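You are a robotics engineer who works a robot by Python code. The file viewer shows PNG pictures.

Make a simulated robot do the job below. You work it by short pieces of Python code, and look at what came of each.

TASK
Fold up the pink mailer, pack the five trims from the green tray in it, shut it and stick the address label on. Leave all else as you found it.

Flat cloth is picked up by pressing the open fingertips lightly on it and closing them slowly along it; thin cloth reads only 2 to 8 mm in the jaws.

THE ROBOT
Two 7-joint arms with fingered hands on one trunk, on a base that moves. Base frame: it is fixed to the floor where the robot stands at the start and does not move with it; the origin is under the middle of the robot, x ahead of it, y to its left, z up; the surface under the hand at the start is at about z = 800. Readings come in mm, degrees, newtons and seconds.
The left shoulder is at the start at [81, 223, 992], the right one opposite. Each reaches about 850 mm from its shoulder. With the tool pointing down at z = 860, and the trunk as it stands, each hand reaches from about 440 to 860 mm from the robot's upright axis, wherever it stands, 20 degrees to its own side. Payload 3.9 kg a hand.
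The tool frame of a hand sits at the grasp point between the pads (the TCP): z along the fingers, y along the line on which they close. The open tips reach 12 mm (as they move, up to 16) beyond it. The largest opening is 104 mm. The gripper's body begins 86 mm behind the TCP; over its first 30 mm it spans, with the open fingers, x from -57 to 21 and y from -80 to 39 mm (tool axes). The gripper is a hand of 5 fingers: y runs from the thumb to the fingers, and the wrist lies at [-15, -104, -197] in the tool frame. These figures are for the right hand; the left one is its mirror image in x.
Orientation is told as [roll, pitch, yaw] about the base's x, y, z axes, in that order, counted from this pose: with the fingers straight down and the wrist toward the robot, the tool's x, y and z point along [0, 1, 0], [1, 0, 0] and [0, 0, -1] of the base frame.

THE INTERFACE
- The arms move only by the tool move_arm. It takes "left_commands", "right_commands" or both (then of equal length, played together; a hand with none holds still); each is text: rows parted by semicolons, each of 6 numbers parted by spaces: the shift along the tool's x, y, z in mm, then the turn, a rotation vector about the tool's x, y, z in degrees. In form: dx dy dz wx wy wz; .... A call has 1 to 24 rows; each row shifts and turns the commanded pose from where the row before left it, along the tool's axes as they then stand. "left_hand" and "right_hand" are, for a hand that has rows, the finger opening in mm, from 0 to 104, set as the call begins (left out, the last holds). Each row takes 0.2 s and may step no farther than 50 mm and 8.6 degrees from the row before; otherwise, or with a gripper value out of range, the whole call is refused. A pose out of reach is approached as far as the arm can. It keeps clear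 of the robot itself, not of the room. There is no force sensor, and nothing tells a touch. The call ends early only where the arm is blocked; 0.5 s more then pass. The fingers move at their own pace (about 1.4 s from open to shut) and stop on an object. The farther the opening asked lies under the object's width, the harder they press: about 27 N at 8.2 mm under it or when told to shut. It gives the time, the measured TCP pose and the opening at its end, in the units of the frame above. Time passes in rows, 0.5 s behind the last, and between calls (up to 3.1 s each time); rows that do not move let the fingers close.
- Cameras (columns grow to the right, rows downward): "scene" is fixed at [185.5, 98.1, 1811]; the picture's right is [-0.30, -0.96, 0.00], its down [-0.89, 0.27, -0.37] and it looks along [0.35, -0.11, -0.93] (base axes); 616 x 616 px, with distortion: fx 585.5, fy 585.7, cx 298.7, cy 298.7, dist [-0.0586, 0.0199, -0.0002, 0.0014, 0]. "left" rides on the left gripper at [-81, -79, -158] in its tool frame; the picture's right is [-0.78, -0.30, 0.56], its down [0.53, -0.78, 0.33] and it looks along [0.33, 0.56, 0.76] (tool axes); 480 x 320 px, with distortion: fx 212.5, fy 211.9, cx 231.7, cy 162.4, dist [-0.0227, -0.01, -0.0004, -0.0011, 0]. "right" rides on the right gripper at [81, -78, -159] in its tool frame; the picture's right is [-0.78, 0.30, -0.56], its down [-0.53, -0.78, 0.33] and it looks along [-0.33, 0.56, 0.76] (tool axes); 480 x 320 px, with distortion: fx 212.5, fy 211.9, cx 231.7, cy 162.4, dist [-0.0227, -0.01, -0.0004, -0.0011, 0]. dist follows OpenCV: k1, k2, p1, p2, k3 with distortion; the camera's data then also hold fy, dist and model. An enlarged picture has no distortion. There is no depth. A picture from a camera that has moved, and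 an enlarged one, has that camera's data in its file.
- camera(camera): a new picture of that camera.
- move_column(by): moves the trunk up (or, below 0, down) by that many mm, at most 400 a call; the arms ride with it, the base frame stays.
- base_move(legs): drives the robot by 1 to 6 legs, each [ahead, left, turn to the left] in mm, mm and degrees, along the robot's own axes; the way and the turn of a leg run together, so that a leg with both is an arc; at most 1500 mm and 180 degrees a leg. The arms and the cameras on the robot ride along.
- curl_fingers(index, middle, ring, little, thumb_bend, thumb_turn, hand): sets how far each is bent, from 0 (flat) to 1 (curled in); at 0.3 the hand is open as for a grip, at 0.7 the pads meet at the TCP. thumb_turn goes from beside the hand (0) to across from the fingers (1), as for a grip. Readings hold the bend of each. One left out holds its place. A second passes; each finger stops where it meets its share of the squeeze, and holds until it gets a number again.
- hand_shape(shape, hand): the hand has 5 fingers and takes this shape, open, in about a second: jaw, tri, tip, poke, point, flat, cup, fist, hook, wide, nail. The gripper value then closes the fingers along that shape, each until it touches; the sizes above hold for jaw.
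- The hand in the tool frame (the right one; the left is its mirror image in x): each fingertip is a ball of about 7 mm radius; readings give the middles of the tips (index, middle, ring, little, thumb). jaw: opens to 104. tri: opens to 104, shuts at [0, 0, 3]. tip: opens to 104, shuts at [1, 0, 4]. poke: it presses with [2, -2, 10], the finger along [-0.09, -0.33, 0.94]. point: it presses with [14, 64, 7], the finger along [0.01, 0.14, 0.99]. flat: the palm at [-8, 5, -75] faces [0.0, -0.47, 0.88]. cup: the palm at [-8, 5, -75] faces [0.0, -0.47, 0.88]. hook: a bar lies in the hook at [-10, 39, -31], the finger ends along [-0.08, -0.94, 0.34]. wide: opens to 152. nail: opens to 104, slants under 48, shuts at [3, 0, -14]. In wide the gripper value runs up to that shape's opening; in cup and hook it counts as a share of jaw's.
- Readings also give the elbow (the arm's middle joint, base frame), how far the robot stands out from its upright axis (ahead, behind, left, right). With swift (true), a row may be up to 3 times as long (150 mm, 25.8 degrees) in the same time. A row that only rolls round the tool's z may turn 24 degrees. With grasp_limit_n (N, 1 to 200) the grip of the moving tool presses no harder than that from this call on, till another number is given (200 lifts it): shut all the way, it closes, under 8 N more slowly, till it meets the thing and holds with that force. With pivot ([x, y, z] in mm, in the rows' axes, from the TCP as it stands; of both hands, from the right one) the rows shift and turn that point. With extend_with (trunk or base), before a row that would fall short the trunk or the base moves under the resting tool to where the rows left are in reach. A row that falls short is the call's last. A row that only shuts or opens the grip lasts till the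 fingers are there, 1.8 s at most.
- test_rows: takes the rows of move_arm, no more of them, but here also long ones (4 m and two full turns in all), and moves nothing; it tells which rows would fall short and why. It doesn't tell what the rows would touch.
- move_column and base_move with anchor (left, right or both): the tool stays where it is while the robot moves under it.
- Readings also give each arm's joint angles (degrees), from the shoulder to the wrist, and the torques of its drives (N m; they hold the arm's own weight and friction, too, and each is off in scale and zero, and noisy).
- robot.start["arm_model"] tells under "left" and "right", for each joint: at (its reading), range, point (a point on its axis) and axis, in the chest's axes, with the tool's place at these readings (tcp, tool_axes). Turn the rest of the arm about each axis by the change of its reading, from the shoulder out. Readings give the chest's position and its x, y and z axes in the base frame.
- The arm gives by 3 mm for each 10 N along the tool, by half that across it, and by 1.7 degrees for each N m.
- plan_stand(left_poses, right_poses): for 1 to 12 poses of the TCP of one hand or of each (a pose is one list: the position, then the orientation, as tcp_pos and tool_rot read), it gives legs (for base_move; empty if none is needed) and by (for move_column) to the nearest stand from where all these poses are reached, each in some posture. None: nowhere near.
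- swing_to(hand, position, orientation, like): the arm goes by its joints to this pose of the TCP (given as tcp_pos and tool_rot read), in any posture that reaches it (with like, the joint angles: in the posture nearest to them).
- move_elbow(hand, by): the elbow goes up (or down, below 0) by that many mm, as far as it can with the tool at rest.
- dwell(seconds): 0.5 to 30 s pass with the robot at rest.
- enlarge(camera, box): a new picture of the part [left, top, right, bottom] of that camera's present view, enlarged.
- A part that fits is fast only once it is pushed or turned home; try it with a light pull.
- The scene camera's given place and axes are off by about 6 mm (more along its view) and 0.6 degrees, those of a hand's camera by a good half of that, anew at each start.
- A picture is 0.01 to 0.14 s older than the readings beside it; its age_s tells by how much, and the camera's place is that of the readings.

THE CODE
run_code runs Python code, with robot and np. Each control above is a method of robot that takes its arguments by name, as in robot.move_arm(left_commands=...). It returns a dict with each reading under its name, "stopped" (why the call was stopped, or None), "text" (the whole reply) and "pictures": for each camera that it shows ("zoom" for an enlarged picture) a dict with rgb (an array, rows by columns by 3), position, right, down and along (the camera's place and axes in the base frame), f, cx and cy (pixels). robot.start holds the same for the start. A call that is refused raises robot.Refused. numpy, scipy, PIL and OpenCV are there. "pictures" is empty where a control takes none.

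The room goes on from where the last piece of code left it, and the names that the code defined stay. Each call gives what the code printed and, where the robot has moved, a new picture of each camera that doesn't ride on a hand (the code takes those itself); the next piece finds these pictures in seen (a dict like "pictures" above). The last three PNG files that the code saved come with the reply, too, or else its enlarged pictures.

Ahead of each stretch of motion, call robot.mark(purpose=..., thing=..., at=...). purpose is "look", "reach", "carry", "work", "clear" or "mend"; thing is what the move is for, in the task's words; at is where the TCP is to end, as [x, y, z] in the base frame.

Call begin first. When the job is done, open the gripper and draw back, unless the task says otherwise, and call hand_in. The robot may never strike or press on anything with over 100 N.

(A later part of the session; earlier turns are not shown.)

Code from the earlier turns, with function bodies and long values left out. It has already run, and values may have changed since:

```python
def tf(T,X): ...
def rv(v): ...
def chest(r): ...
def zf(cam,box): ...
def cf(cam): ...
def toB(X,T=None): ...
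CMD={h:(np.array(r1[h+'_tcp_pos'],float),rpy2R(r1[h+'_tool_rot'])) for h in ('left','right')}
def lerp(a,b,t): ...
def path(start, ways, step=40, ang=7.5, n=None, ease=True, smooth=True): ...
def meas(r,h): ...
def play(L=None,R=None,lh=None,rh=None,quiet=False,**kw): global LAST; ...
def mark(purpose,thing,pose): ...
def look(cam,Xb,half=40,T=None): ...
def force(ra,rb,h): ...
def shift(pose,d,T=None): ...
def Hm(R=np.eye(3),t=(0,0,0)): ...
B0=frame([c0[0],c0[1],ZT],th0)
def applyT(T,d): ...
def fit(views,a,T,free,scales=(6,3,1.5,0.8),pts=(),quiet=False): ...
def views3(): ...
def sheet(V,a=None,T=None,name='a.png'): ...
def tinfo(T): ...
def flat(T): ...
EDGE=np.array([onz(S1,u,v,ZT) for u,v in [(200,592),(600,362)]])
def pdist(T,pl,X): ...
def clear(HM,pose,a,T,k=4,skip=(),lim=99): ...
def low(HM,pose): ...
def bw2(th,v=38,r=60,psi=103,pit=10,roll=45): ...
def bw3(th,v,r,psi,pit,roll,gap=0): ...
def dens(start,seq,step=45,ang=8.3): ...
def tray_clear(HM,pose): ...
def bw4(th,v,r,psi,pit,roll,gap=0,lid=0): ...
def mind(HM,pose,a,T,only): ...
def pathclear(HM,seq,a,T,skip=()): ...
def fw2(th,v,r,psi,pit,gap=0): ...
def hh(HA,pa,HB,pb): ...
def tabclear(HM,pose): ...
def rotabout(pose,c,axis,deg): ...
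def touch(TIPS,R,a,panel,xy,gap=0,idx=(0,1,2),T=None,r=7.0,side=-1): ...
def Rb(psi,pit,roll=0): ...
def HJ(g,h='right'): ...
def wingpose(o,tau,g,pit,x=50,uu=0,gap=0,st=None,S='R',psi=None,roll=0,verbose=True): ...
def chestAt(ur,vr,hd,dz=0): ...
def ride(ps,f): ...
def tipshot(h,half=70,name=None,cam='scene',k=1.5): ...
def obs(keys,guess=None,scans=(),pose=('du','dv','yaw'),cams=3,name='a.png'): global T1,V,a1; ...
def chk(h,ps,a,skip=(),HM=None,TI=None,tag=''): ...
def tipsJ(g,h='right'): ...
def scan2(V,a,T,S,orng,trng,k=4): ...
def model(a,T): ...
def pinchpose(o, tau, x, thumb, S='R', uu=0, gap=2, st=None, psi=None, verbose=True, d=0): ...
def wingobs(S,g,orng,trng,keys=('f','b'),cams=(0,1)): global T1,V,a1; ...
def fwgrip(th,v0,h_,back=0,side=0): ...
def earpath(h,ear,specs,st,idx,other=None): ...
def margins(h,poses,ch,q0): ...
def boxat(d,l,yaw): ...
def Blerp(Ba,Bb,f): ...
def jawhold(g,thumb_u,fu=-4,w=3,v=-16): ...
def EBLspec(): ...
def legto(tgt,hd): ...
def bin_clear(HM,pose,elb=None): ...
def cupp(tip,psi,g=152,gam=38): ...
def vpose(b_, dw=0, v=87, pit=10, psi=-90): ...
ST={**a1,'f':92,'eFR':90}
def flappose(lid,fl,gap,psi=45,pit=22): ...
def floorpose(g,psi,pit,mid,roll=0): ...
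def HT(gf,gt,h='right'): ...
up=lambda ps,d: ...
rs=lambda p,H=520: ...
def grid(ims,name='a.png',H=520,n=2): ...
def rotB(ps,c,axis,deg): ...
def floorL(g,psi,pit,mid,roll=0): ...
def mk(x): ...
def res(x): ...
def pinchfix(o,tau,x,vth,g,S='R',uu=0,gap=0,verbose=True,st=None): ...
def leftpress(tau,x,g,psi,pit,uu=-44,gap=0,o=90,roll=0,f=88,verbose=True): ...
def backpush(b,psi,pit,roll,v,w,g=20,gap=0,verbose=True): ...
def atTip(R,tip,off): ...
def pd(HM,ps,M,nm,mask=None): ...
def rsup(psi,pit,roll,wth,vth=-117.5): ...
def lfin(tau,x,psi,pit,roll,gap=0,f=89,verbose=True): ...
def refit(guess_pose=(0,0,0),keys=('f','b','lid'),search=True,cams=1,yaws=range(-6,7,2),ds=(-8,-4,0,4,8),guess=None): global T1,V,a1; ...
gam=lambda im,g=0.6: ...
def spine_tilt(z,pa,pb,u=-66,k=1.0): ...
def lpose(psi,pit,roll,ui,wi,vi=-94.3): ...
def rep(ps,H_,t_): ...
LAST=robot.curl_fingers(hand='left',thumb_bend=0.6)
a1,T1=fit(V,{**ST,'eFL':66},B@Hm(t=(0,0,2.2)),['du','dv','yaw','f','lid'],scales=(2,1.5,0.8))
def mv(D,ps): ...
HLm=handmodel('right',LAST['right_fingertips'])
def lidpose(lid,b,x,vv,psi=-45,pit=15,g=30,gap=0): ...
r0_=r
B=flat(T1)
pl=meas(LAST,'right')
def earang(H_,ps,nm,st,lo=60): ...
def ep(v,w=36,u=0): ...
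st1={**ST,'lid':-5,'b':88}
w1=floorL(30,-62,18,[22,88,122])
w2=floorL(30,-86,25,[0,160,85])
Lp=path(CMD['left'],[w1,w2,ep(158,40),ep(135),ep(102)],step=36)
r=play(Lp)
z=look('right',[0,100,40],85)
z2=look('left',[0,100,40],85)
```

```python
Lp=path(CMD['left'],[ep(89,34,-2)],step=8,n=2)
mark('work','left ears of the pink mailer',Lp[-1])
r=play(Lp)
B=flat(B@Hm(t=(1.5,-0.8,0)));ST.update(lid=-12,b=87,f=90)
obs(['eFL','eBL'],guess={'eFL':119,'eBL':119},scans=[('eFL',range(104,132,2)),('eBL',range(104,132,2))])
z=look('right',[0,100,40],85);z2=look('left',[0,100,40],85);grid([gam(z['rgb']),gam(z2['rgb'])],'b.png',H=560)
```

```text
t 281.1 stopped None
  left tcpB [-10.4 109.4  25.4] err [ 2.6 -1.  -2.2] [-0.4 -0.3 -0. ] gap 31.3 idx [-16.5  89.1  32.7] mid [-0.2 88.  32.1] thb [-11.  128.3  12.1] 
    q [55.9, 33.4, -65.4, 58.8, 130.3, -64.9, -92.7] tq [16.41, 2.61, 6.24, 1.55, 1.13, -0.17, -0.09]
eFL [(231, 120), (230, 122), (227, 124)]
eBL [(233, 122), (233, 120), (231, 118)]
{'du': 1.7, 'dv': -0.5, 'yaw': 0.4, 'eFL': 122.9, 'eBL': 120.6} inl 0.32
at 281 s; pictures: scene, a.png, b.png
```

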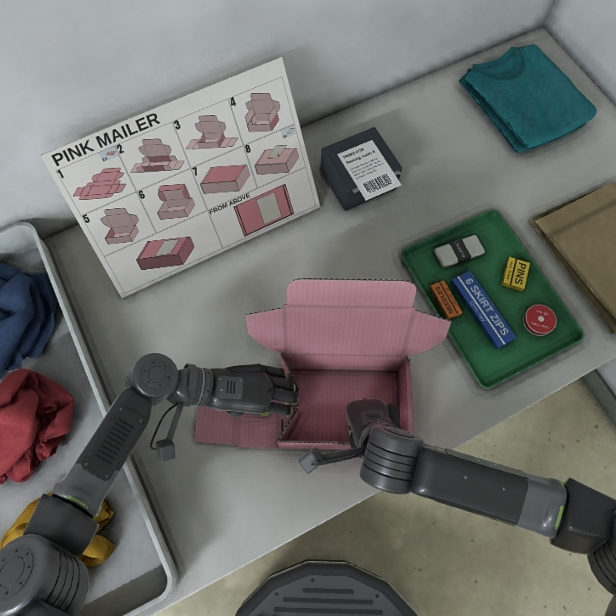

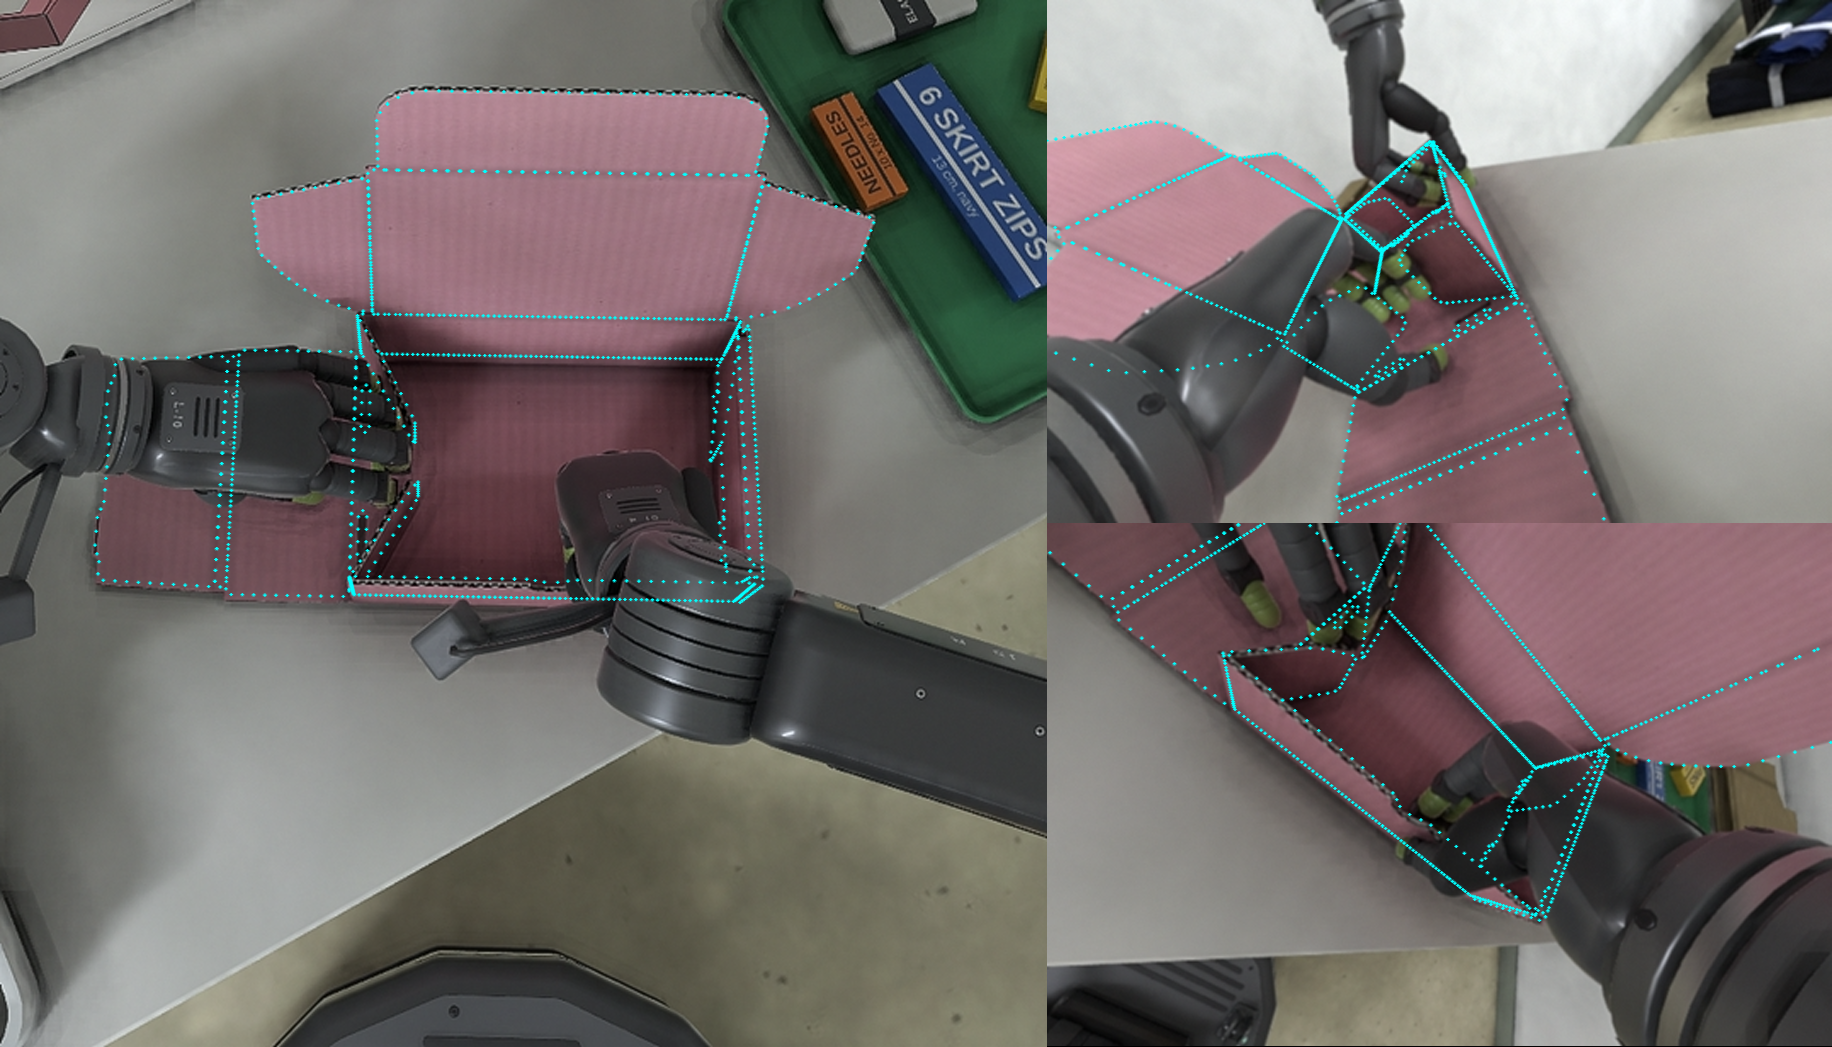

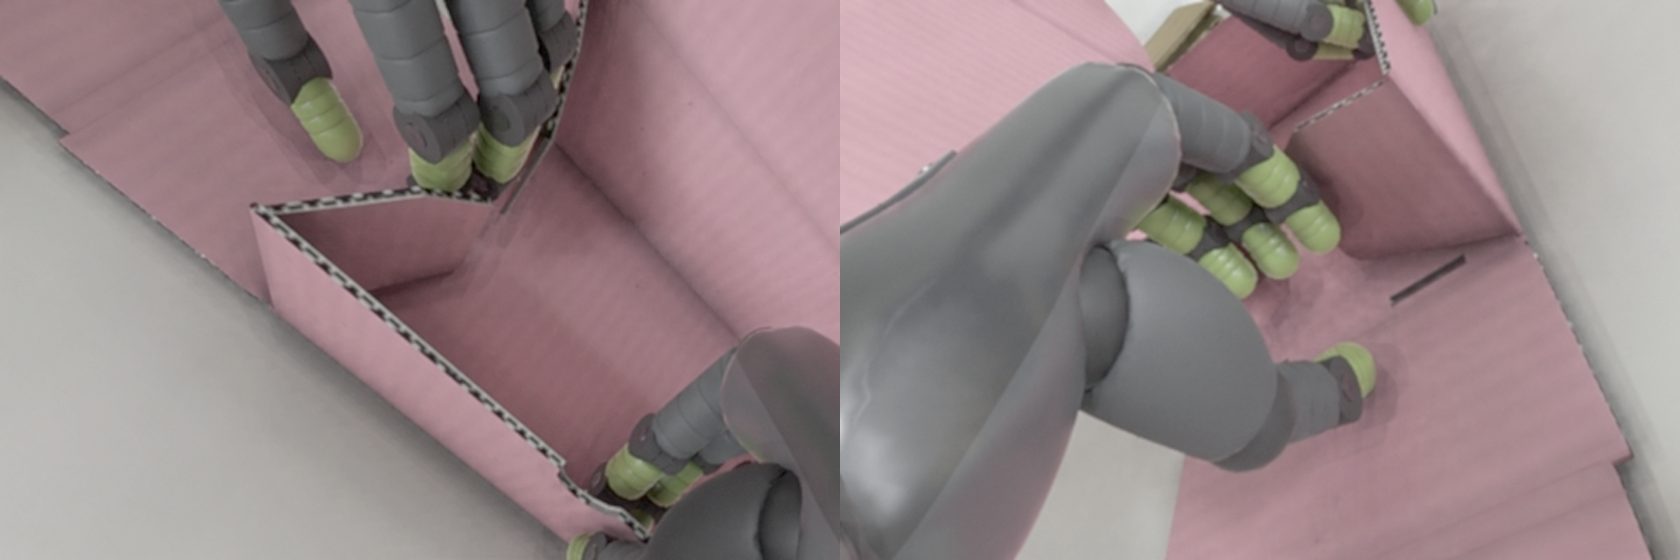

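```python
B=flat(B@Hm(rv([0,0,0.3]),(0.5,-0.3,0)));ST.update(eFL=92,eBL=92)
Bpre=B.copy();hold0=CMD['right']
B3=B.copy();B3[:3,3]=B[:3,3]-45*B0[:3,1]+0*B0[:3,0];D=B3@np.linalg.inv(B);hold3=mv(D,hold0);B=B3.copy()
print(toB(B[:3,3],B0),np.degrees(np.arctan2(B[1,0],B[0,0])),np.interp([-108,108,250],toB(EDGE)[::-1,1],toB(EDGE)[::-1,0]))
def rolled(deg): return B@Hm(t=(0,-109,0))@Hm(rv([deg,0,0]))@Hm(t=(0,109,0))
def rhold(deg): return mv(rolled(deg)@np.linalg.inv(B),hold3)
def under(roll,o,tau,g,pit,x=40,uu=-15,gap=0,psi=-90,verbose=True):
    T=rolled(roll);a={**ST,'oL':o,'tL':tau};Tp=model(a,T)['iL'][0];R=Rb(psi,pit);H_=HJ(g,'left');n=-Tp[:3,2]
    m=np.array([s_[:3] in('idx','mid','rin') and s_[-1] in '23' for s_ in H_[2]]);X=H_[0]@R.T;d=X@n-H_[1];i=np.where(m)[0][d[m].argmin()]
    c=tf(Tp,[x,0,0])+n*(H_[1][i]+0.9+gap);p=c-X[i];mid=toB(p+R@tipsJ(g,'left')[1]);p=p+B[:3,0]*(uu-mid[0]);ps=(p,R)
    if verbose: print(roll,o,tau,'g',g,'tips',toB(p+tipsJ(g,'left')[[1,4]]@R.T).round().tolist(),H_[2][i],'i',mind(H_,ps,a,T,['iL'])[:2],'o',mind(H_,ps,a,T,['oL','sL'])[:2],'oth',mind(H_,ps,a,T,['lid','flL','f','b']),'tab',tabclear(H_,ps)[0],'bin',bin_clear(H_,ps),'hh',hh(H_,ps,HLm,rhold(roll))[0])
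    return ps
W=[floorL(30,-90,38,[-15,285,100]),under(26,0,0,30,46,gap=8),under(26,0,0,30,46),under(18,16,8,30,46),under(9,34,16,30,46),under(0,52,24,30,46),under(0,52,24,55,46),under(0,66,27,55,46),under(0,79,33,55,46),under(0,88,46,55,42)]
print(bin_clear(HJ(30,'left'),W[0]))
ch=chest(LAST);print(margins('left',W,ch,LAST['left_joint angles']),margins('right',[rhold(d) for d in (0,13,26)],ch,LAST['right_joint angles']))
```

```text
[ -6.6 -84.9   0. ] -18.02505390701181 [-109.1 -229.5 -308.7]
26 0 0 g 30 tips [[-15.0, 194.0, 87.0], [-26.0, 226.0, 56.0]] mid2 i (8.0, 'mid1') o (31.1, 'mid2') oth (99,) tab 48.9 bin 4.8 hh 217.3
26 0 0 g 30 tips [[-15.0, 190.0, 95.0], [-26.0, 223.0, 63.0]] mid2 i (-0.0, 'mid1') o (25.4, 'mid2') oth (99,) tab 56.1 bin 12.4 hh 214.8
18 16 8 g 30 tips [[-15.0, 192.0, 87.0], [-26.0, 225.0, 55.0]] mid2 i (0.0, 'mid1') o (18.1, 'mid2') oth (99,) tab 48.2 bin 4.3 hh 205.4
9 34 16 g 30 tips [[-15.0, 185.0, 73.0], [-26.0, 218.0, 41.0]] mid2 i (-0.0, 'mid1') o (10.3, 'mid2') oth (88.2, 'idx3', 'f') tab 34.2 bin -7.4 hh 186.0
0 52 24 g 30 tips [[-15.0, 179.0, 80.0], [-26.0, 211.0, 49.0]] mid2 i (-0.0, 'mid2') o (24.7, 'mid3') oth (72.4, 'lit2', 'flL') tab 41.7 bin 2.0 hh 155.8
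0 52 24 g 55 tips [[-15.0, 175.0, 79.0], [-26.0, 225.0, 30.0]] mid2 i (-0.0, 'mid2') o (21.5, 'mid3') oth (72.9, 'idx3', 'f') tab 22.8 bin -9.2 hh 160.5
0 66 27 g 55 tips [[-15.0, 148.0, 92.0], [-26.0, 198.0, 43.0]] mid2 i (-0.0, 'mid2') o (17.1, 'mid3') oth (54.0, 'idx3', 'f') tab 35.5 bin 15.6 hh 134.2
0 79 33 g 55 tips [[-15.0, 112.0, 114.0], [-26.0, 162.0, 65.0]] mid3 i (-0.0, 'mid3') o (33.2, 'th3') oth (52.2, 'idx3', 'f') tab 58.2 bin 54.1 hh 99.1
0 88 46 g 55 tips [[-15.0, 86.0, 109.0], [-26.0, 139.0, 64.0]] mid3 i (-0.0, 'mid3') o (20.6, 'th3') oth (46.5, 'th3', 'f') tab 56.6 bin 82.0 hh 78.3
39.4
[20, 26, 25, 23, 23, 24, 22, 26, 30, 34] [42, 47, 46]
at 281 s; pictures: none, as the robot has not moved
```

```python
wait=floorL(30,-90,36,[-15,283,100])
mid1=mv(np.eye(4),shift(CMD['left'],[0,55,10],Bpre))
Lp=path(CMD['left'],[mid1,wait],step=36);n=len(Lp)
Rp=[hold0]+path(hold0,[lerp(hold0,shift(hold3,[0,0,3]),0.5),hold3],n=n-1)
print(n,[bin_clear(HJ(30,'left'),a) for a in Lp],[tabclear(HJ(30,'left'),a)[0] for a in Lp])
mark('reach','left side wing of the pink mailer',wait)
r=play(Lp,Rp)
SBOX=[150,230,490,570]
refit(keys=('eFL','eBL'),yaws=range(-4,7,2),ds=(-6,-3,0,3,6))
z=look('right',[0,100,40],85);z2=look('left',[0,100,40],85);grid([gam(z['rgb']),gam(z2['rgb'])],'b.png',H=560)
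```

```text
6 [49.7, 41.5, 40.9, 44.7, 44.1, 44.6] [11.3, 18.6, 31.6, 46.6, 61.6, 67.6]
t 282.8 stopped None
  left tcpB [-22.5 302.9  86.3] err [ 3.5 -0.3 -4. ] [-0.2  0.1 -0.3] gap 31.3 idx [-28.6 284.   96.7] mid [-12.3 282.8  96.1] thb [-23.1 319.5  70.3] 
    q [59.9, 39.1, -57.2, 38.0, 138.6, -91.5, -103.3] tq [16.71, 5.78, 4.69, 1.49, 1.15, -0.33, -0.01]
  right tcpB [-65.5 -26.1  32.4] err [-1.4 -0.3 -1.1] [ 0.  -0.3 -0.3] gap 0.0 idx [-63.7 -19.9  27.1] mid [-62.2 -36.7  27.8] thb [-76.2 -26.8  33. ] 
    q [71.7, 27.3, -87.5, 93.5, 52.0, -73.6, 63.4] tq [17.84, -0.04, 6.34, 2.13, -0.47, -0.09, 0.09]
{'du': -1.2, 'dv': 1.0, 'yaw': -1.0, 'eFL': 91.4, 'eBL': 92.3} inl 0.47
pose in B [1.8 0.9 2.2] [0. 0. 1.]
at 283 s; pictures: scene, a.png, b.png
```

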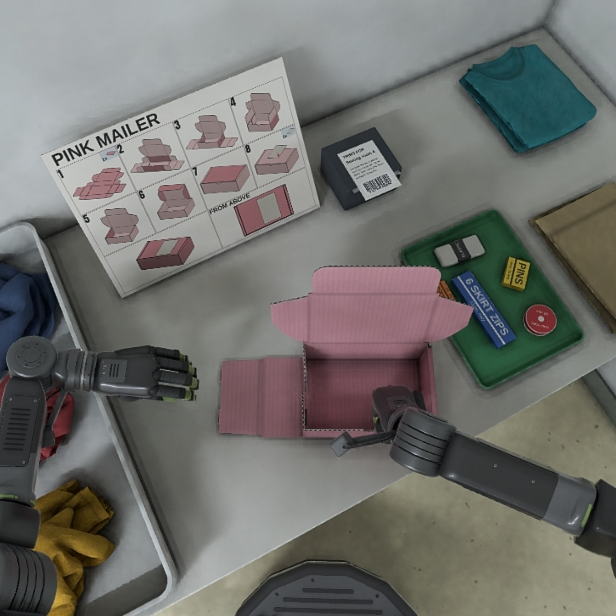

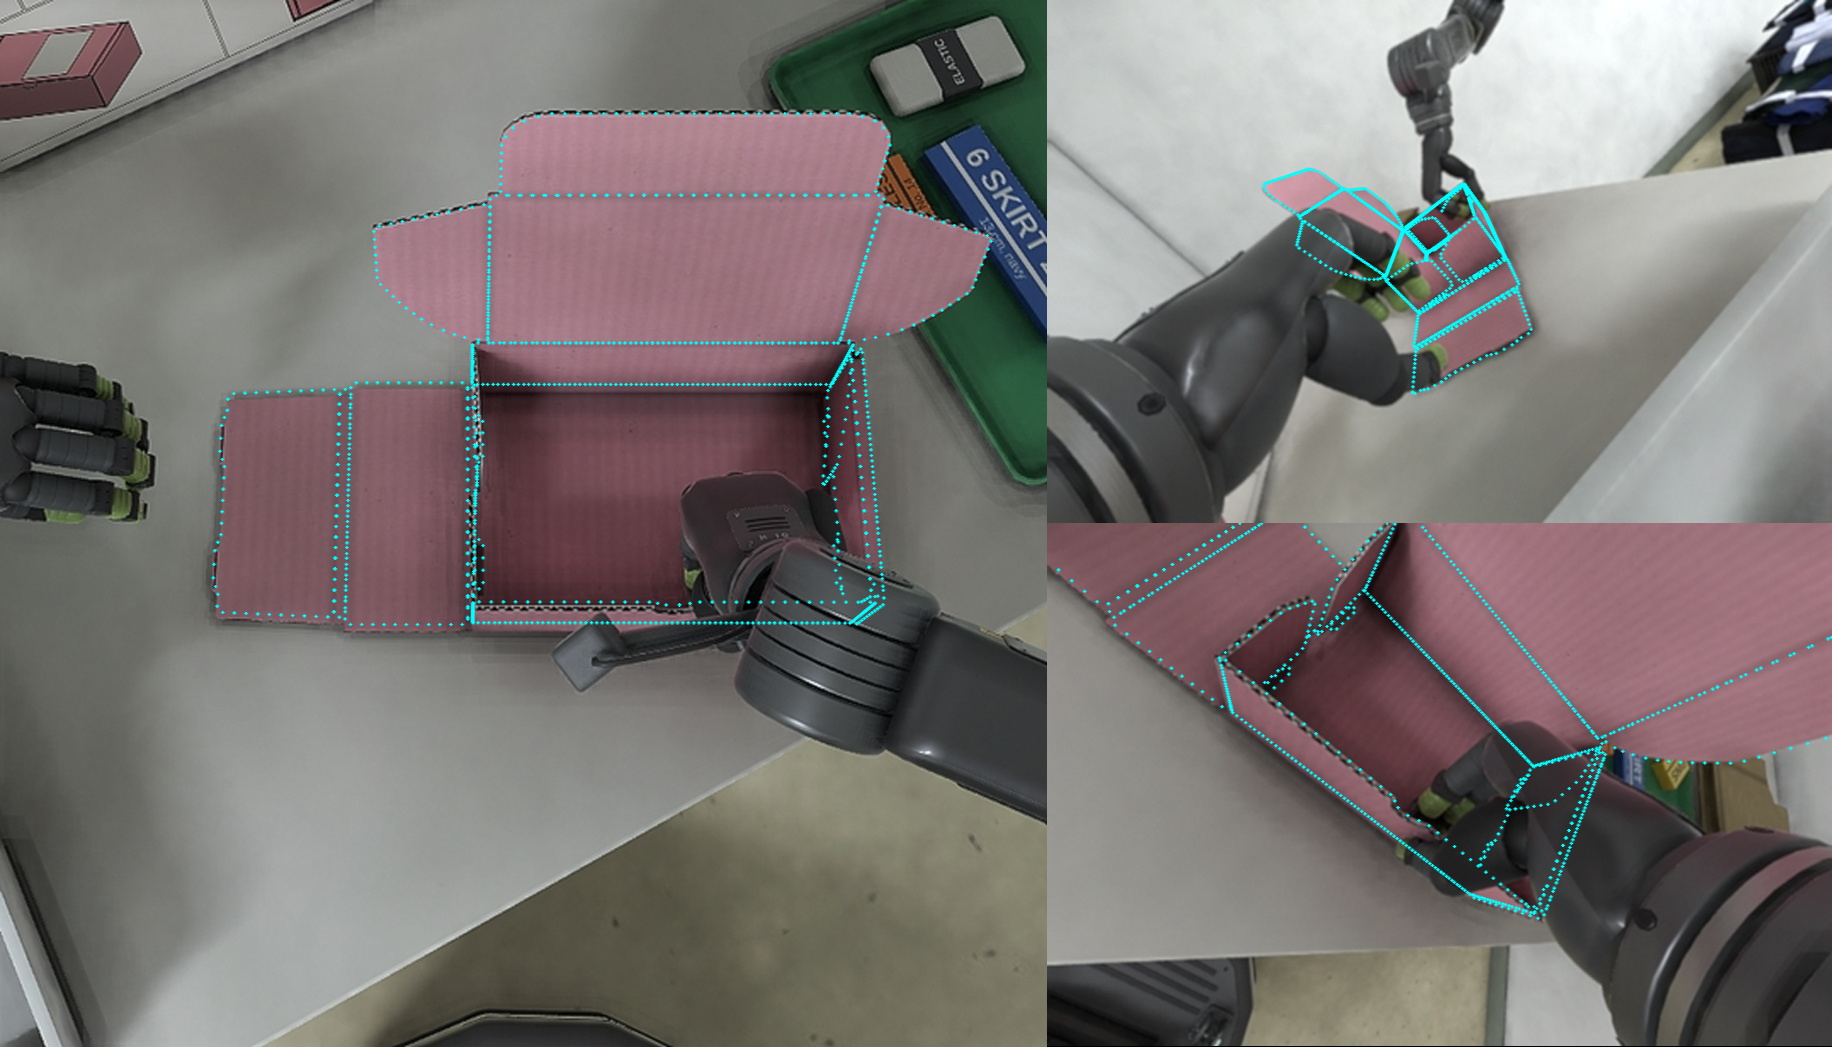

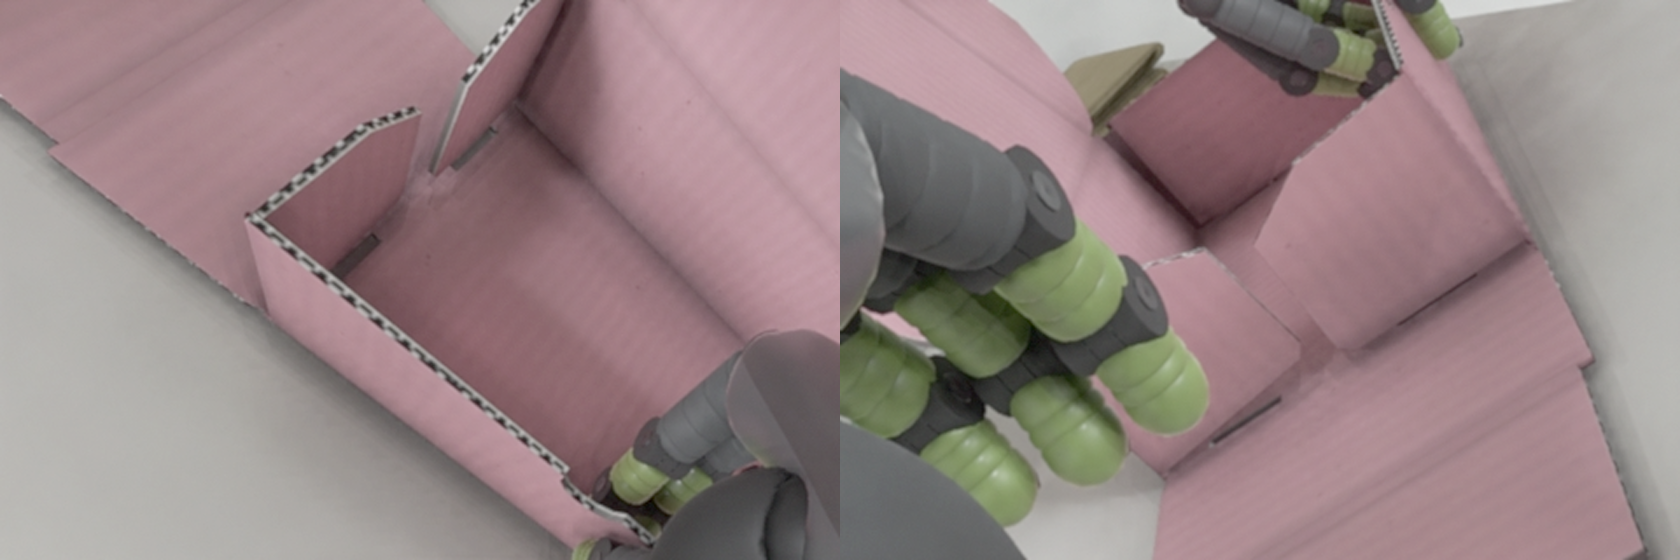

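```python
B=flat(B@Hm(rv([0,0,0.8]),(0,0.8,0)));ST.update(eFL=92,eBL=94)
Rp=[rhold(d) for d in (3,9,15.5,22,26,27.5)]
mark('work','pink mailer, tilted to raise its left wing',Rp[-1])
r=play(R=Rp)
print(force(r0_,r,'right'))
V=views3();a1,T1=fit(V,ST,rolled(27.5)@Hm(t=(0,0,2.2)),['du','dv','dw','yaw','rx','ry','oL']);tinfo(T1);sheet(V,a1,T1)
```

```text
t 284.6 stopped None
  right tcpB [-66.2 -52.7  67.5] err [-1.6 -2.2 -0.7] [-0.3 -0.1  0.2] gap 0.0 idx [-64.3 -44.8  65.6] mid [-64.  -60.7  59.4] thb [-75.  -53.2  67.7] 
    q [64.4, 44.1, -77.2, 98.0, 69.8, -49.7, 50.2] tq [15.32, 1.94, 7.14, 2.1, 0.06, 0.87, 0.02]
[-1.5 -1.6 -0.3]
{'du': -2.9, 'dv': -5.3, 'dw': -5.9, 'yaw': -1.8, 'rx': -6.8, 'ry': 3.1, 'oL': 15.8} inl 0.43
pose in B [ -2.9 -15.3  44.6] [20.7  3.7 -0.3]
at 285 s; pictures: scene, a.png
```

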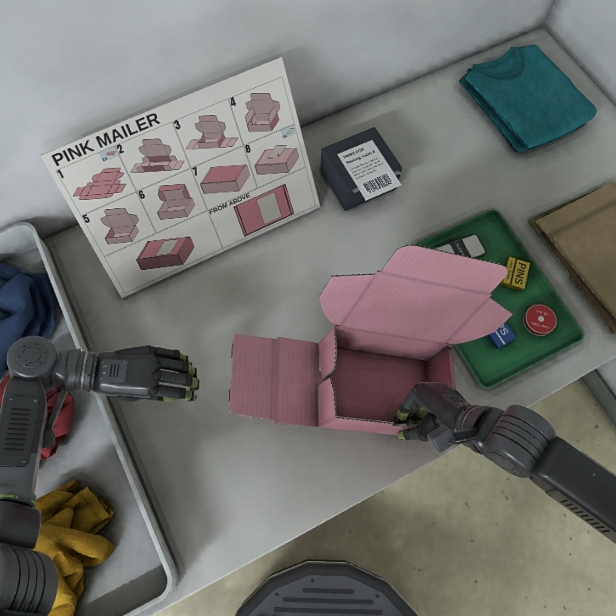

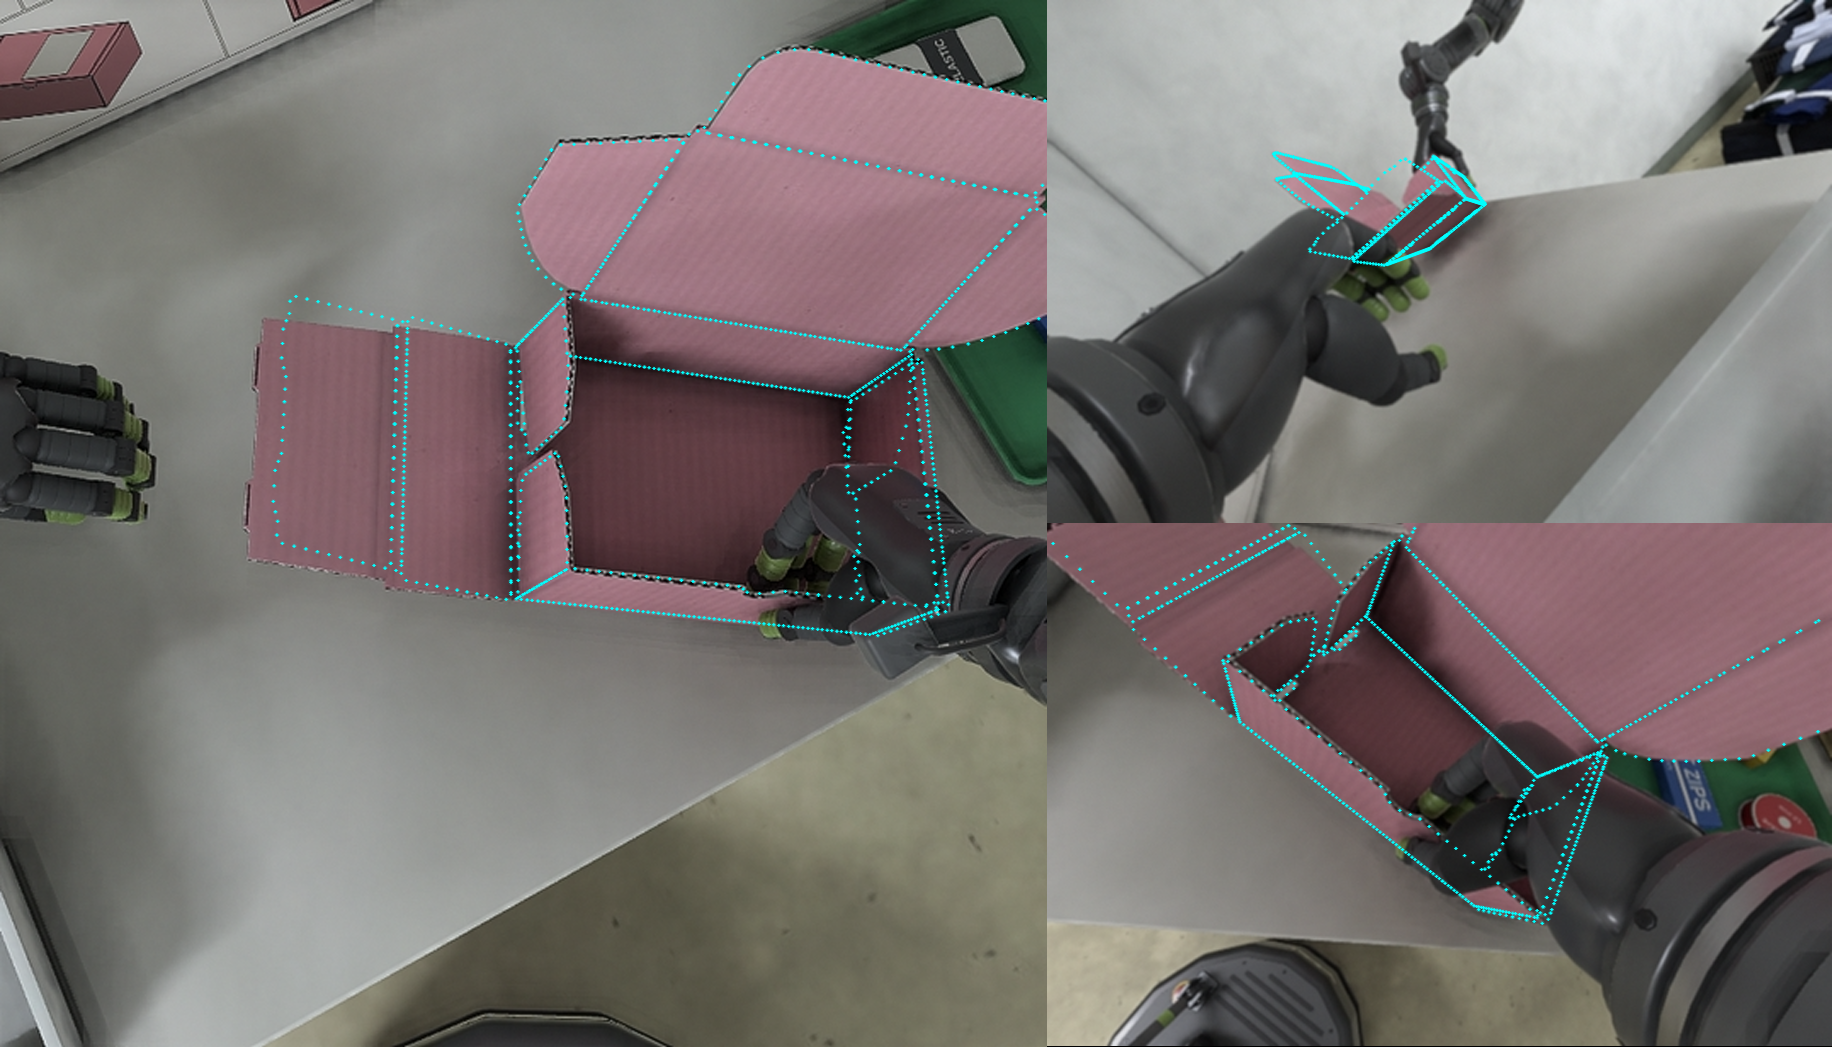

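```python
a1,T1=fit(V,{**a1,'oL':0},T1,['du','dv','dw','yaw','rx','ry','oL'],scales=(2,1.5,0.8));tinfo(T1);sheet(V,a1,T1)
M=model(a1,T1)
print('wing tip',toB(tf(M['iL'][0],[[68,-48,0],[68,48,0]])),'corners',toB(tf(T1,[[-69,-108,0],[69,-108,0],[-69,108,0],[69,108,0]])))
print(margins('right',[rhold(d) for d in (28,35,40)],chest(LAST),LAST['right_joint angles']))
```

```text
{'du': 0.0, 'dv': -0.0, 'dw': -0.0, 'yaw': 0.0, 'rx': 0.0, 'ry': 0.0, 'oL': 2.4} inl 0.43
pose in B [ -2.8 -15.3  44.6] [20.7  3.7 -0.3]
wing tip [[ 52.5 216.4 136.7]
 [-43.3 216.9 142.8]] corners [[ -74.7 -115.9   10.9]
 [  63.  -116.7    2.1]
 [ -68.7   86.    87.2]
 [  69.    85.3   78.4]]
[47, 48, 49]
at 285 s; pictures: a.png
```

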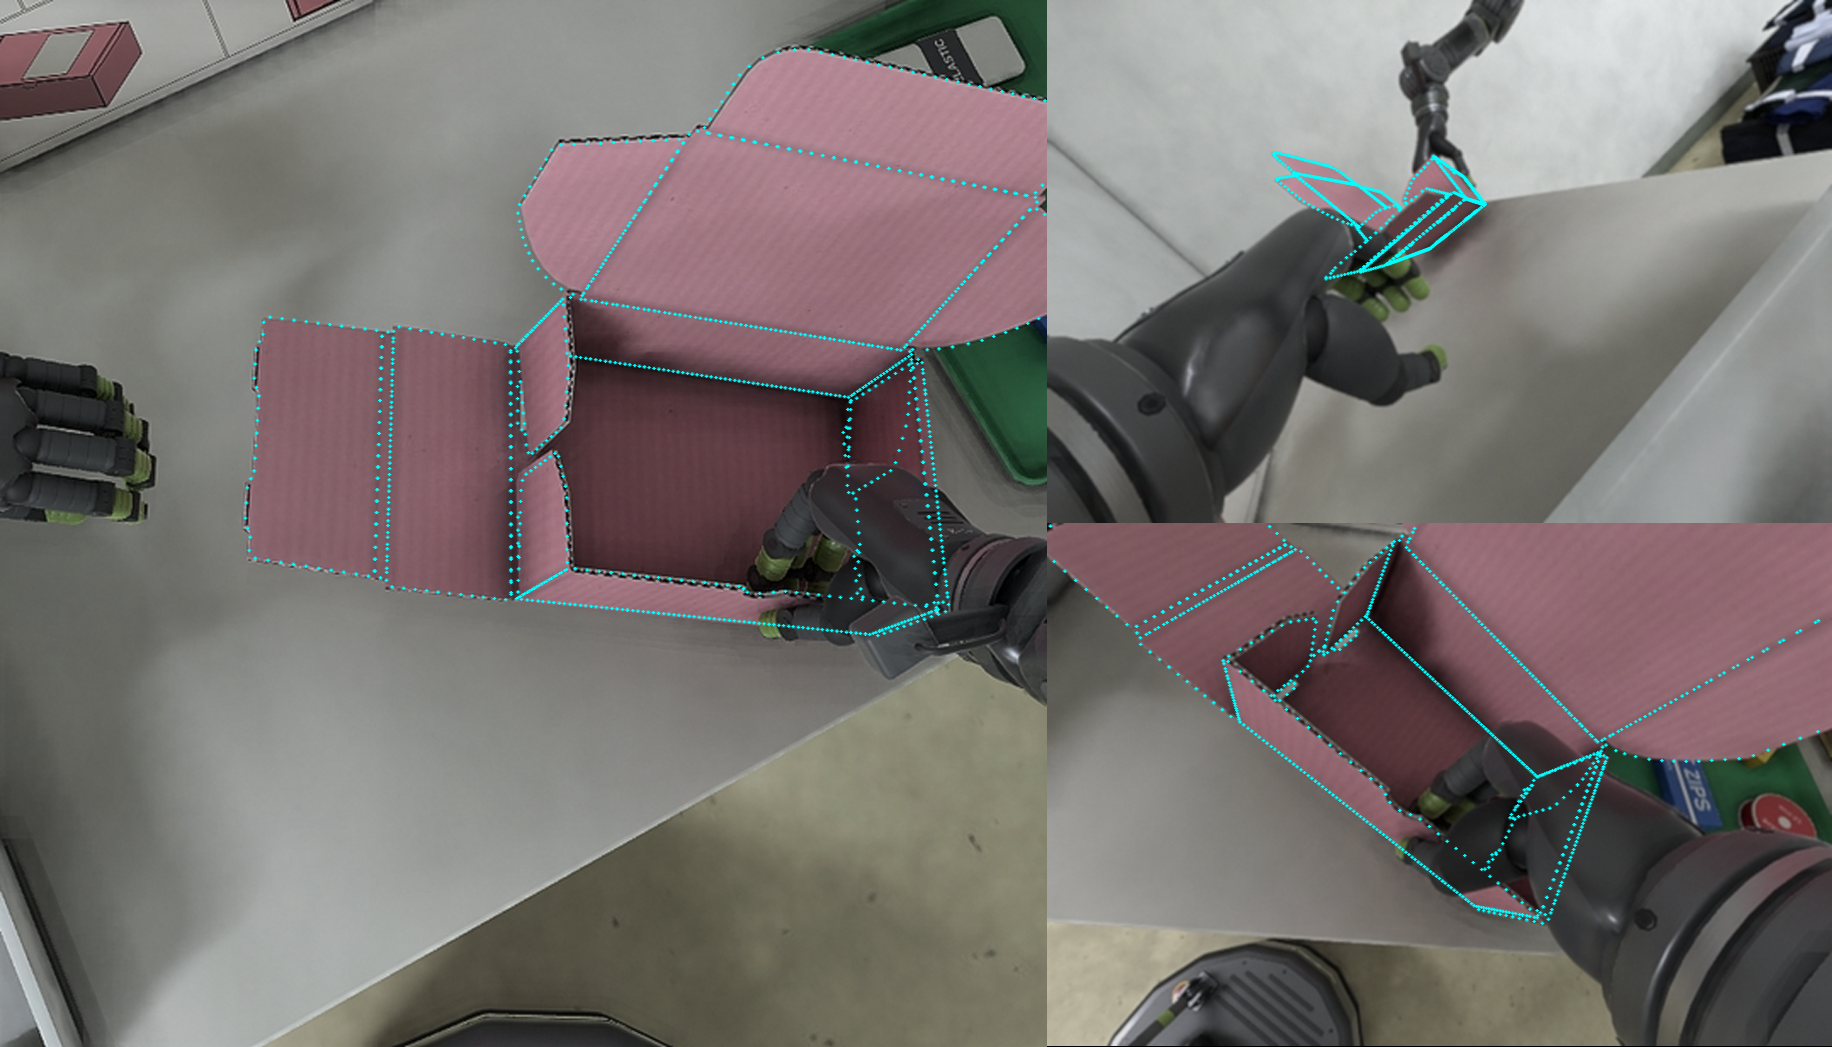

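```python
c0=CMD['right'];Rp=[rotB(c0,[0,-116,1],[1,0,0],d) for d in (4.5,8)]
mark('work','pink mailer, tilted to raise its left wing',Rp[-1])
r=play(R=Rp)
Tg=B@Hm(t=(0,-116,1))@Hm(rv([7,0,0]))@Hm(t=(0,116,-1))@np.linalg.inv(B)@T1
V=views3();a1,T1=fit(V,{**a1,'oL':1},Tg,['du','dv','dw','yaw','rx','ry'],scales=(4,2,1.5,0.8));tinfo(T1);sheet(V,a1,T1)
M=model(a1,T1)
print('wing tip',toB(tf(M['iL'][0],[[68,-48,0],[68,48,0]])),'corners',toB(tf(T1,[[-69,-108,0],[69,-108,0],[-69,108,0],[69,108,0]])))
```

```text
t 285.9 stopped None
  right tcpB [-65.9 -60.2  77.1] err [-1.4  0.3  0.5] [-0.2  0.2  0.1] gap 0.0 idx [-64.1 -52.1  76.3] mid [-63.9 -66.9  68. ] thb [-74.8 -60.7  77.3] 
    q [61.2, 47.5, -74.0, 96.8, 79.8, -43.7, 42.1] tq [15.91, 1.83, 6.97, 2.86, 0.08, 0.8, 0.08]
{'du': 1.0, 'dv': 0.2, 'dw': 0.9, 'yaw': -0.1, 'rx': 1.0, 'ry': 0.5} inl 0.43
pose in B [ -1.8 -21.6  57.4] [28.8  4.1  0.3]
wing tip [[ 54.  196.9 177.4]
 [-41.8 196.4 184.3]] corners [[ -73.9 -116.7   10.5]
 [  63.7 -116.     0.5]
 [ -67.3   72.7  114.2]
 [  70.3   73.4  104.2]]
at 286 s; pictures: scene, a.png
```

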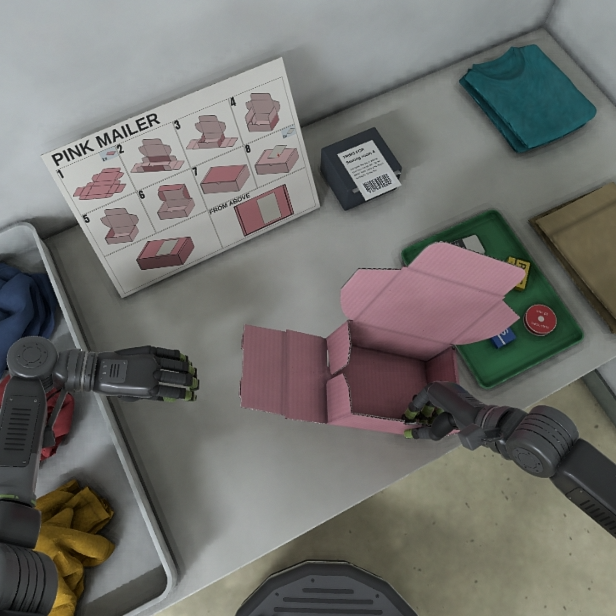

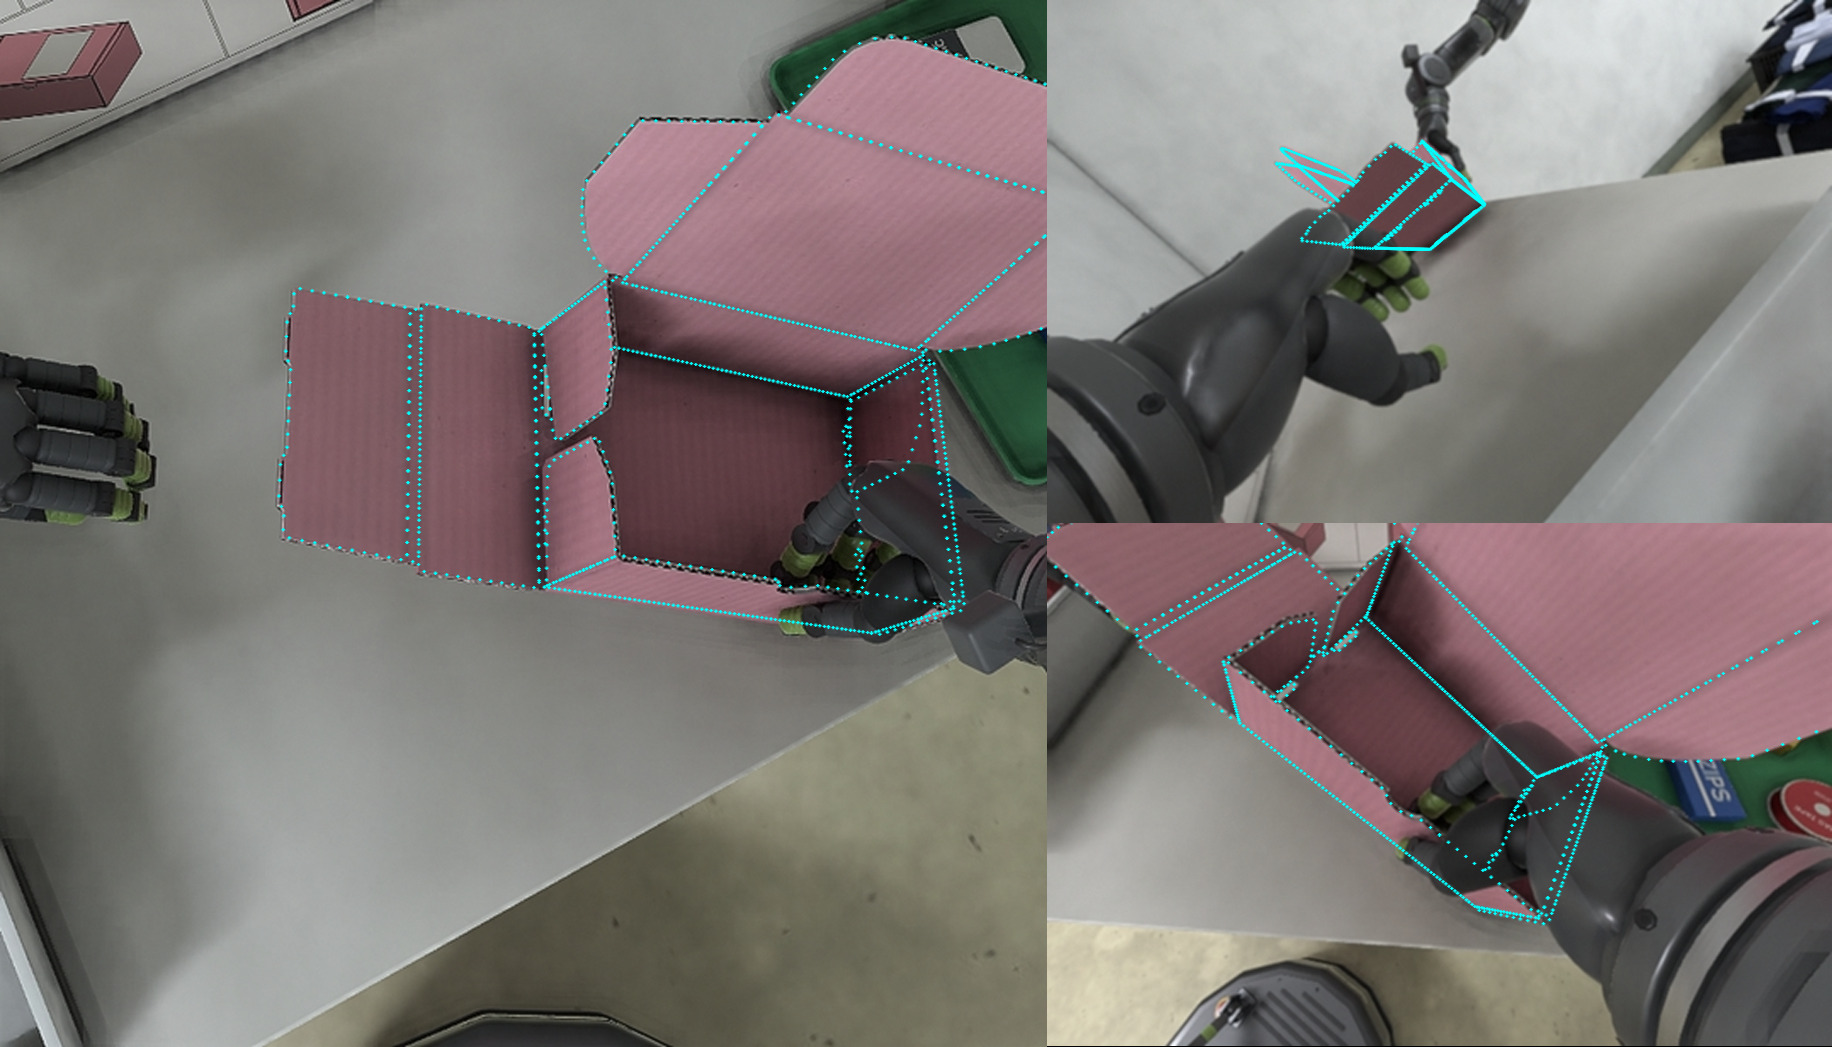

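```python
CMD['left']=shift(CMD['left'],[2.8,-0.2,-2.8])
Tt=T1.copy()
U=[under(26,0,0,30,42,x=46,gap=2),under(18,16,8,30,42,x=46),under(9,34,16,30,42,x=50),under(0,52,24,30,42,x=48),under(0,66,27,30,44,x=46),under(0,66,27,55,44,x=46)]
print(clear(HJ(30,'left'),U[0],a1,Tt,3))
Lp=path(CMD['left'],[U[0]],step=30);print([(clear(HJ(30,'left'),a,a1,Tt,1)[0][:3],bin_clear(HJ(30,'left'),a)) for a in Lp])
print(toB(LAST['left_elbow']),toB(LAST['left_elbow'],B0))
z=zf('scene',[0,230,200,430]);z2=zf('left',[240,0,480,160]);grid([z['rgb'],cf('left')['rgb']],'b.png',H=560)
```

```text
26 0 0 g 30 tips [[-15.0, 200.0, 95.0], [-26.0, 234.0, 66.0]] mid2 i (2.0, 'mid1') o (32.6, 'mid2') oth (99,) tab 59.2 bin 28.4 hh 223.0
18 16 8 g 30 tips [[-15.0, 200.0, 91.0], [-26.0, 234.0, 61.0]] mid2 i (0.0, 'mid1') o (23.8, 'mid2') oth (99,) tab 54.4 bin 23.7 hh 212.4
9 34 16 g 30 tips [[-15.0, 194.0, 81.0], [-26.0, 228.0, 52.0]] mid2 i (-0.0, 'mid1') o (19.4, 'mid2') oth (96.1, 'idx2', 'f') tab 45.0 bin 14.7 hh 193.7
0 52 24 g 30 tips [[-15.0, 182.0, 89.0], [-26.0, 216.0, 59.0]] mid2 i (0.0, 'mid2') o (32.5, 'mid3') oth (72.4, 'lit2', 'flL') tab 52.4 bin 24.0 hh 150.5
0 66 27 g 30 tips [[-15.0, 151.0, 99.0], [-26.0, 185.0, 69.0]] mid2 i (0.0, 'mid2') o (25.2, 'mid3') oth (59.3, 'idx3', 'f') tab 61.8 bin 36.9 hh 124.3
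0 66 27 g 55 tips [[-15.0, 148.0, 98.0], [-26.0, 200.0, 50.0]] mid2 i (-0.0, 'mid2') o (22.8, 'mid3') oth (56.8, 'idx3', 'f') tab 43.4 bin 25.8 hh 129.0
[(29.7, 'mid1', 'iL', 'out', (48, 19)), (29.7, 'mid2', 'iL', 'out', (48, 19)), (30.8, 'ring1', 'iL', 'out', (55, 2))]
[((68.5, 'mid1', 'iL'), 43.1), ((48.9, 'mid1', 'iL'), 40.3), ((34.6, 'mid1', 'iL'), 31.8), ((29.7, 'mid1', 'iL'), 28.4)]
[-295.   460.3  259.5] [-64.2 459.5 259.5]
at 286 s; pictures: b.png
```

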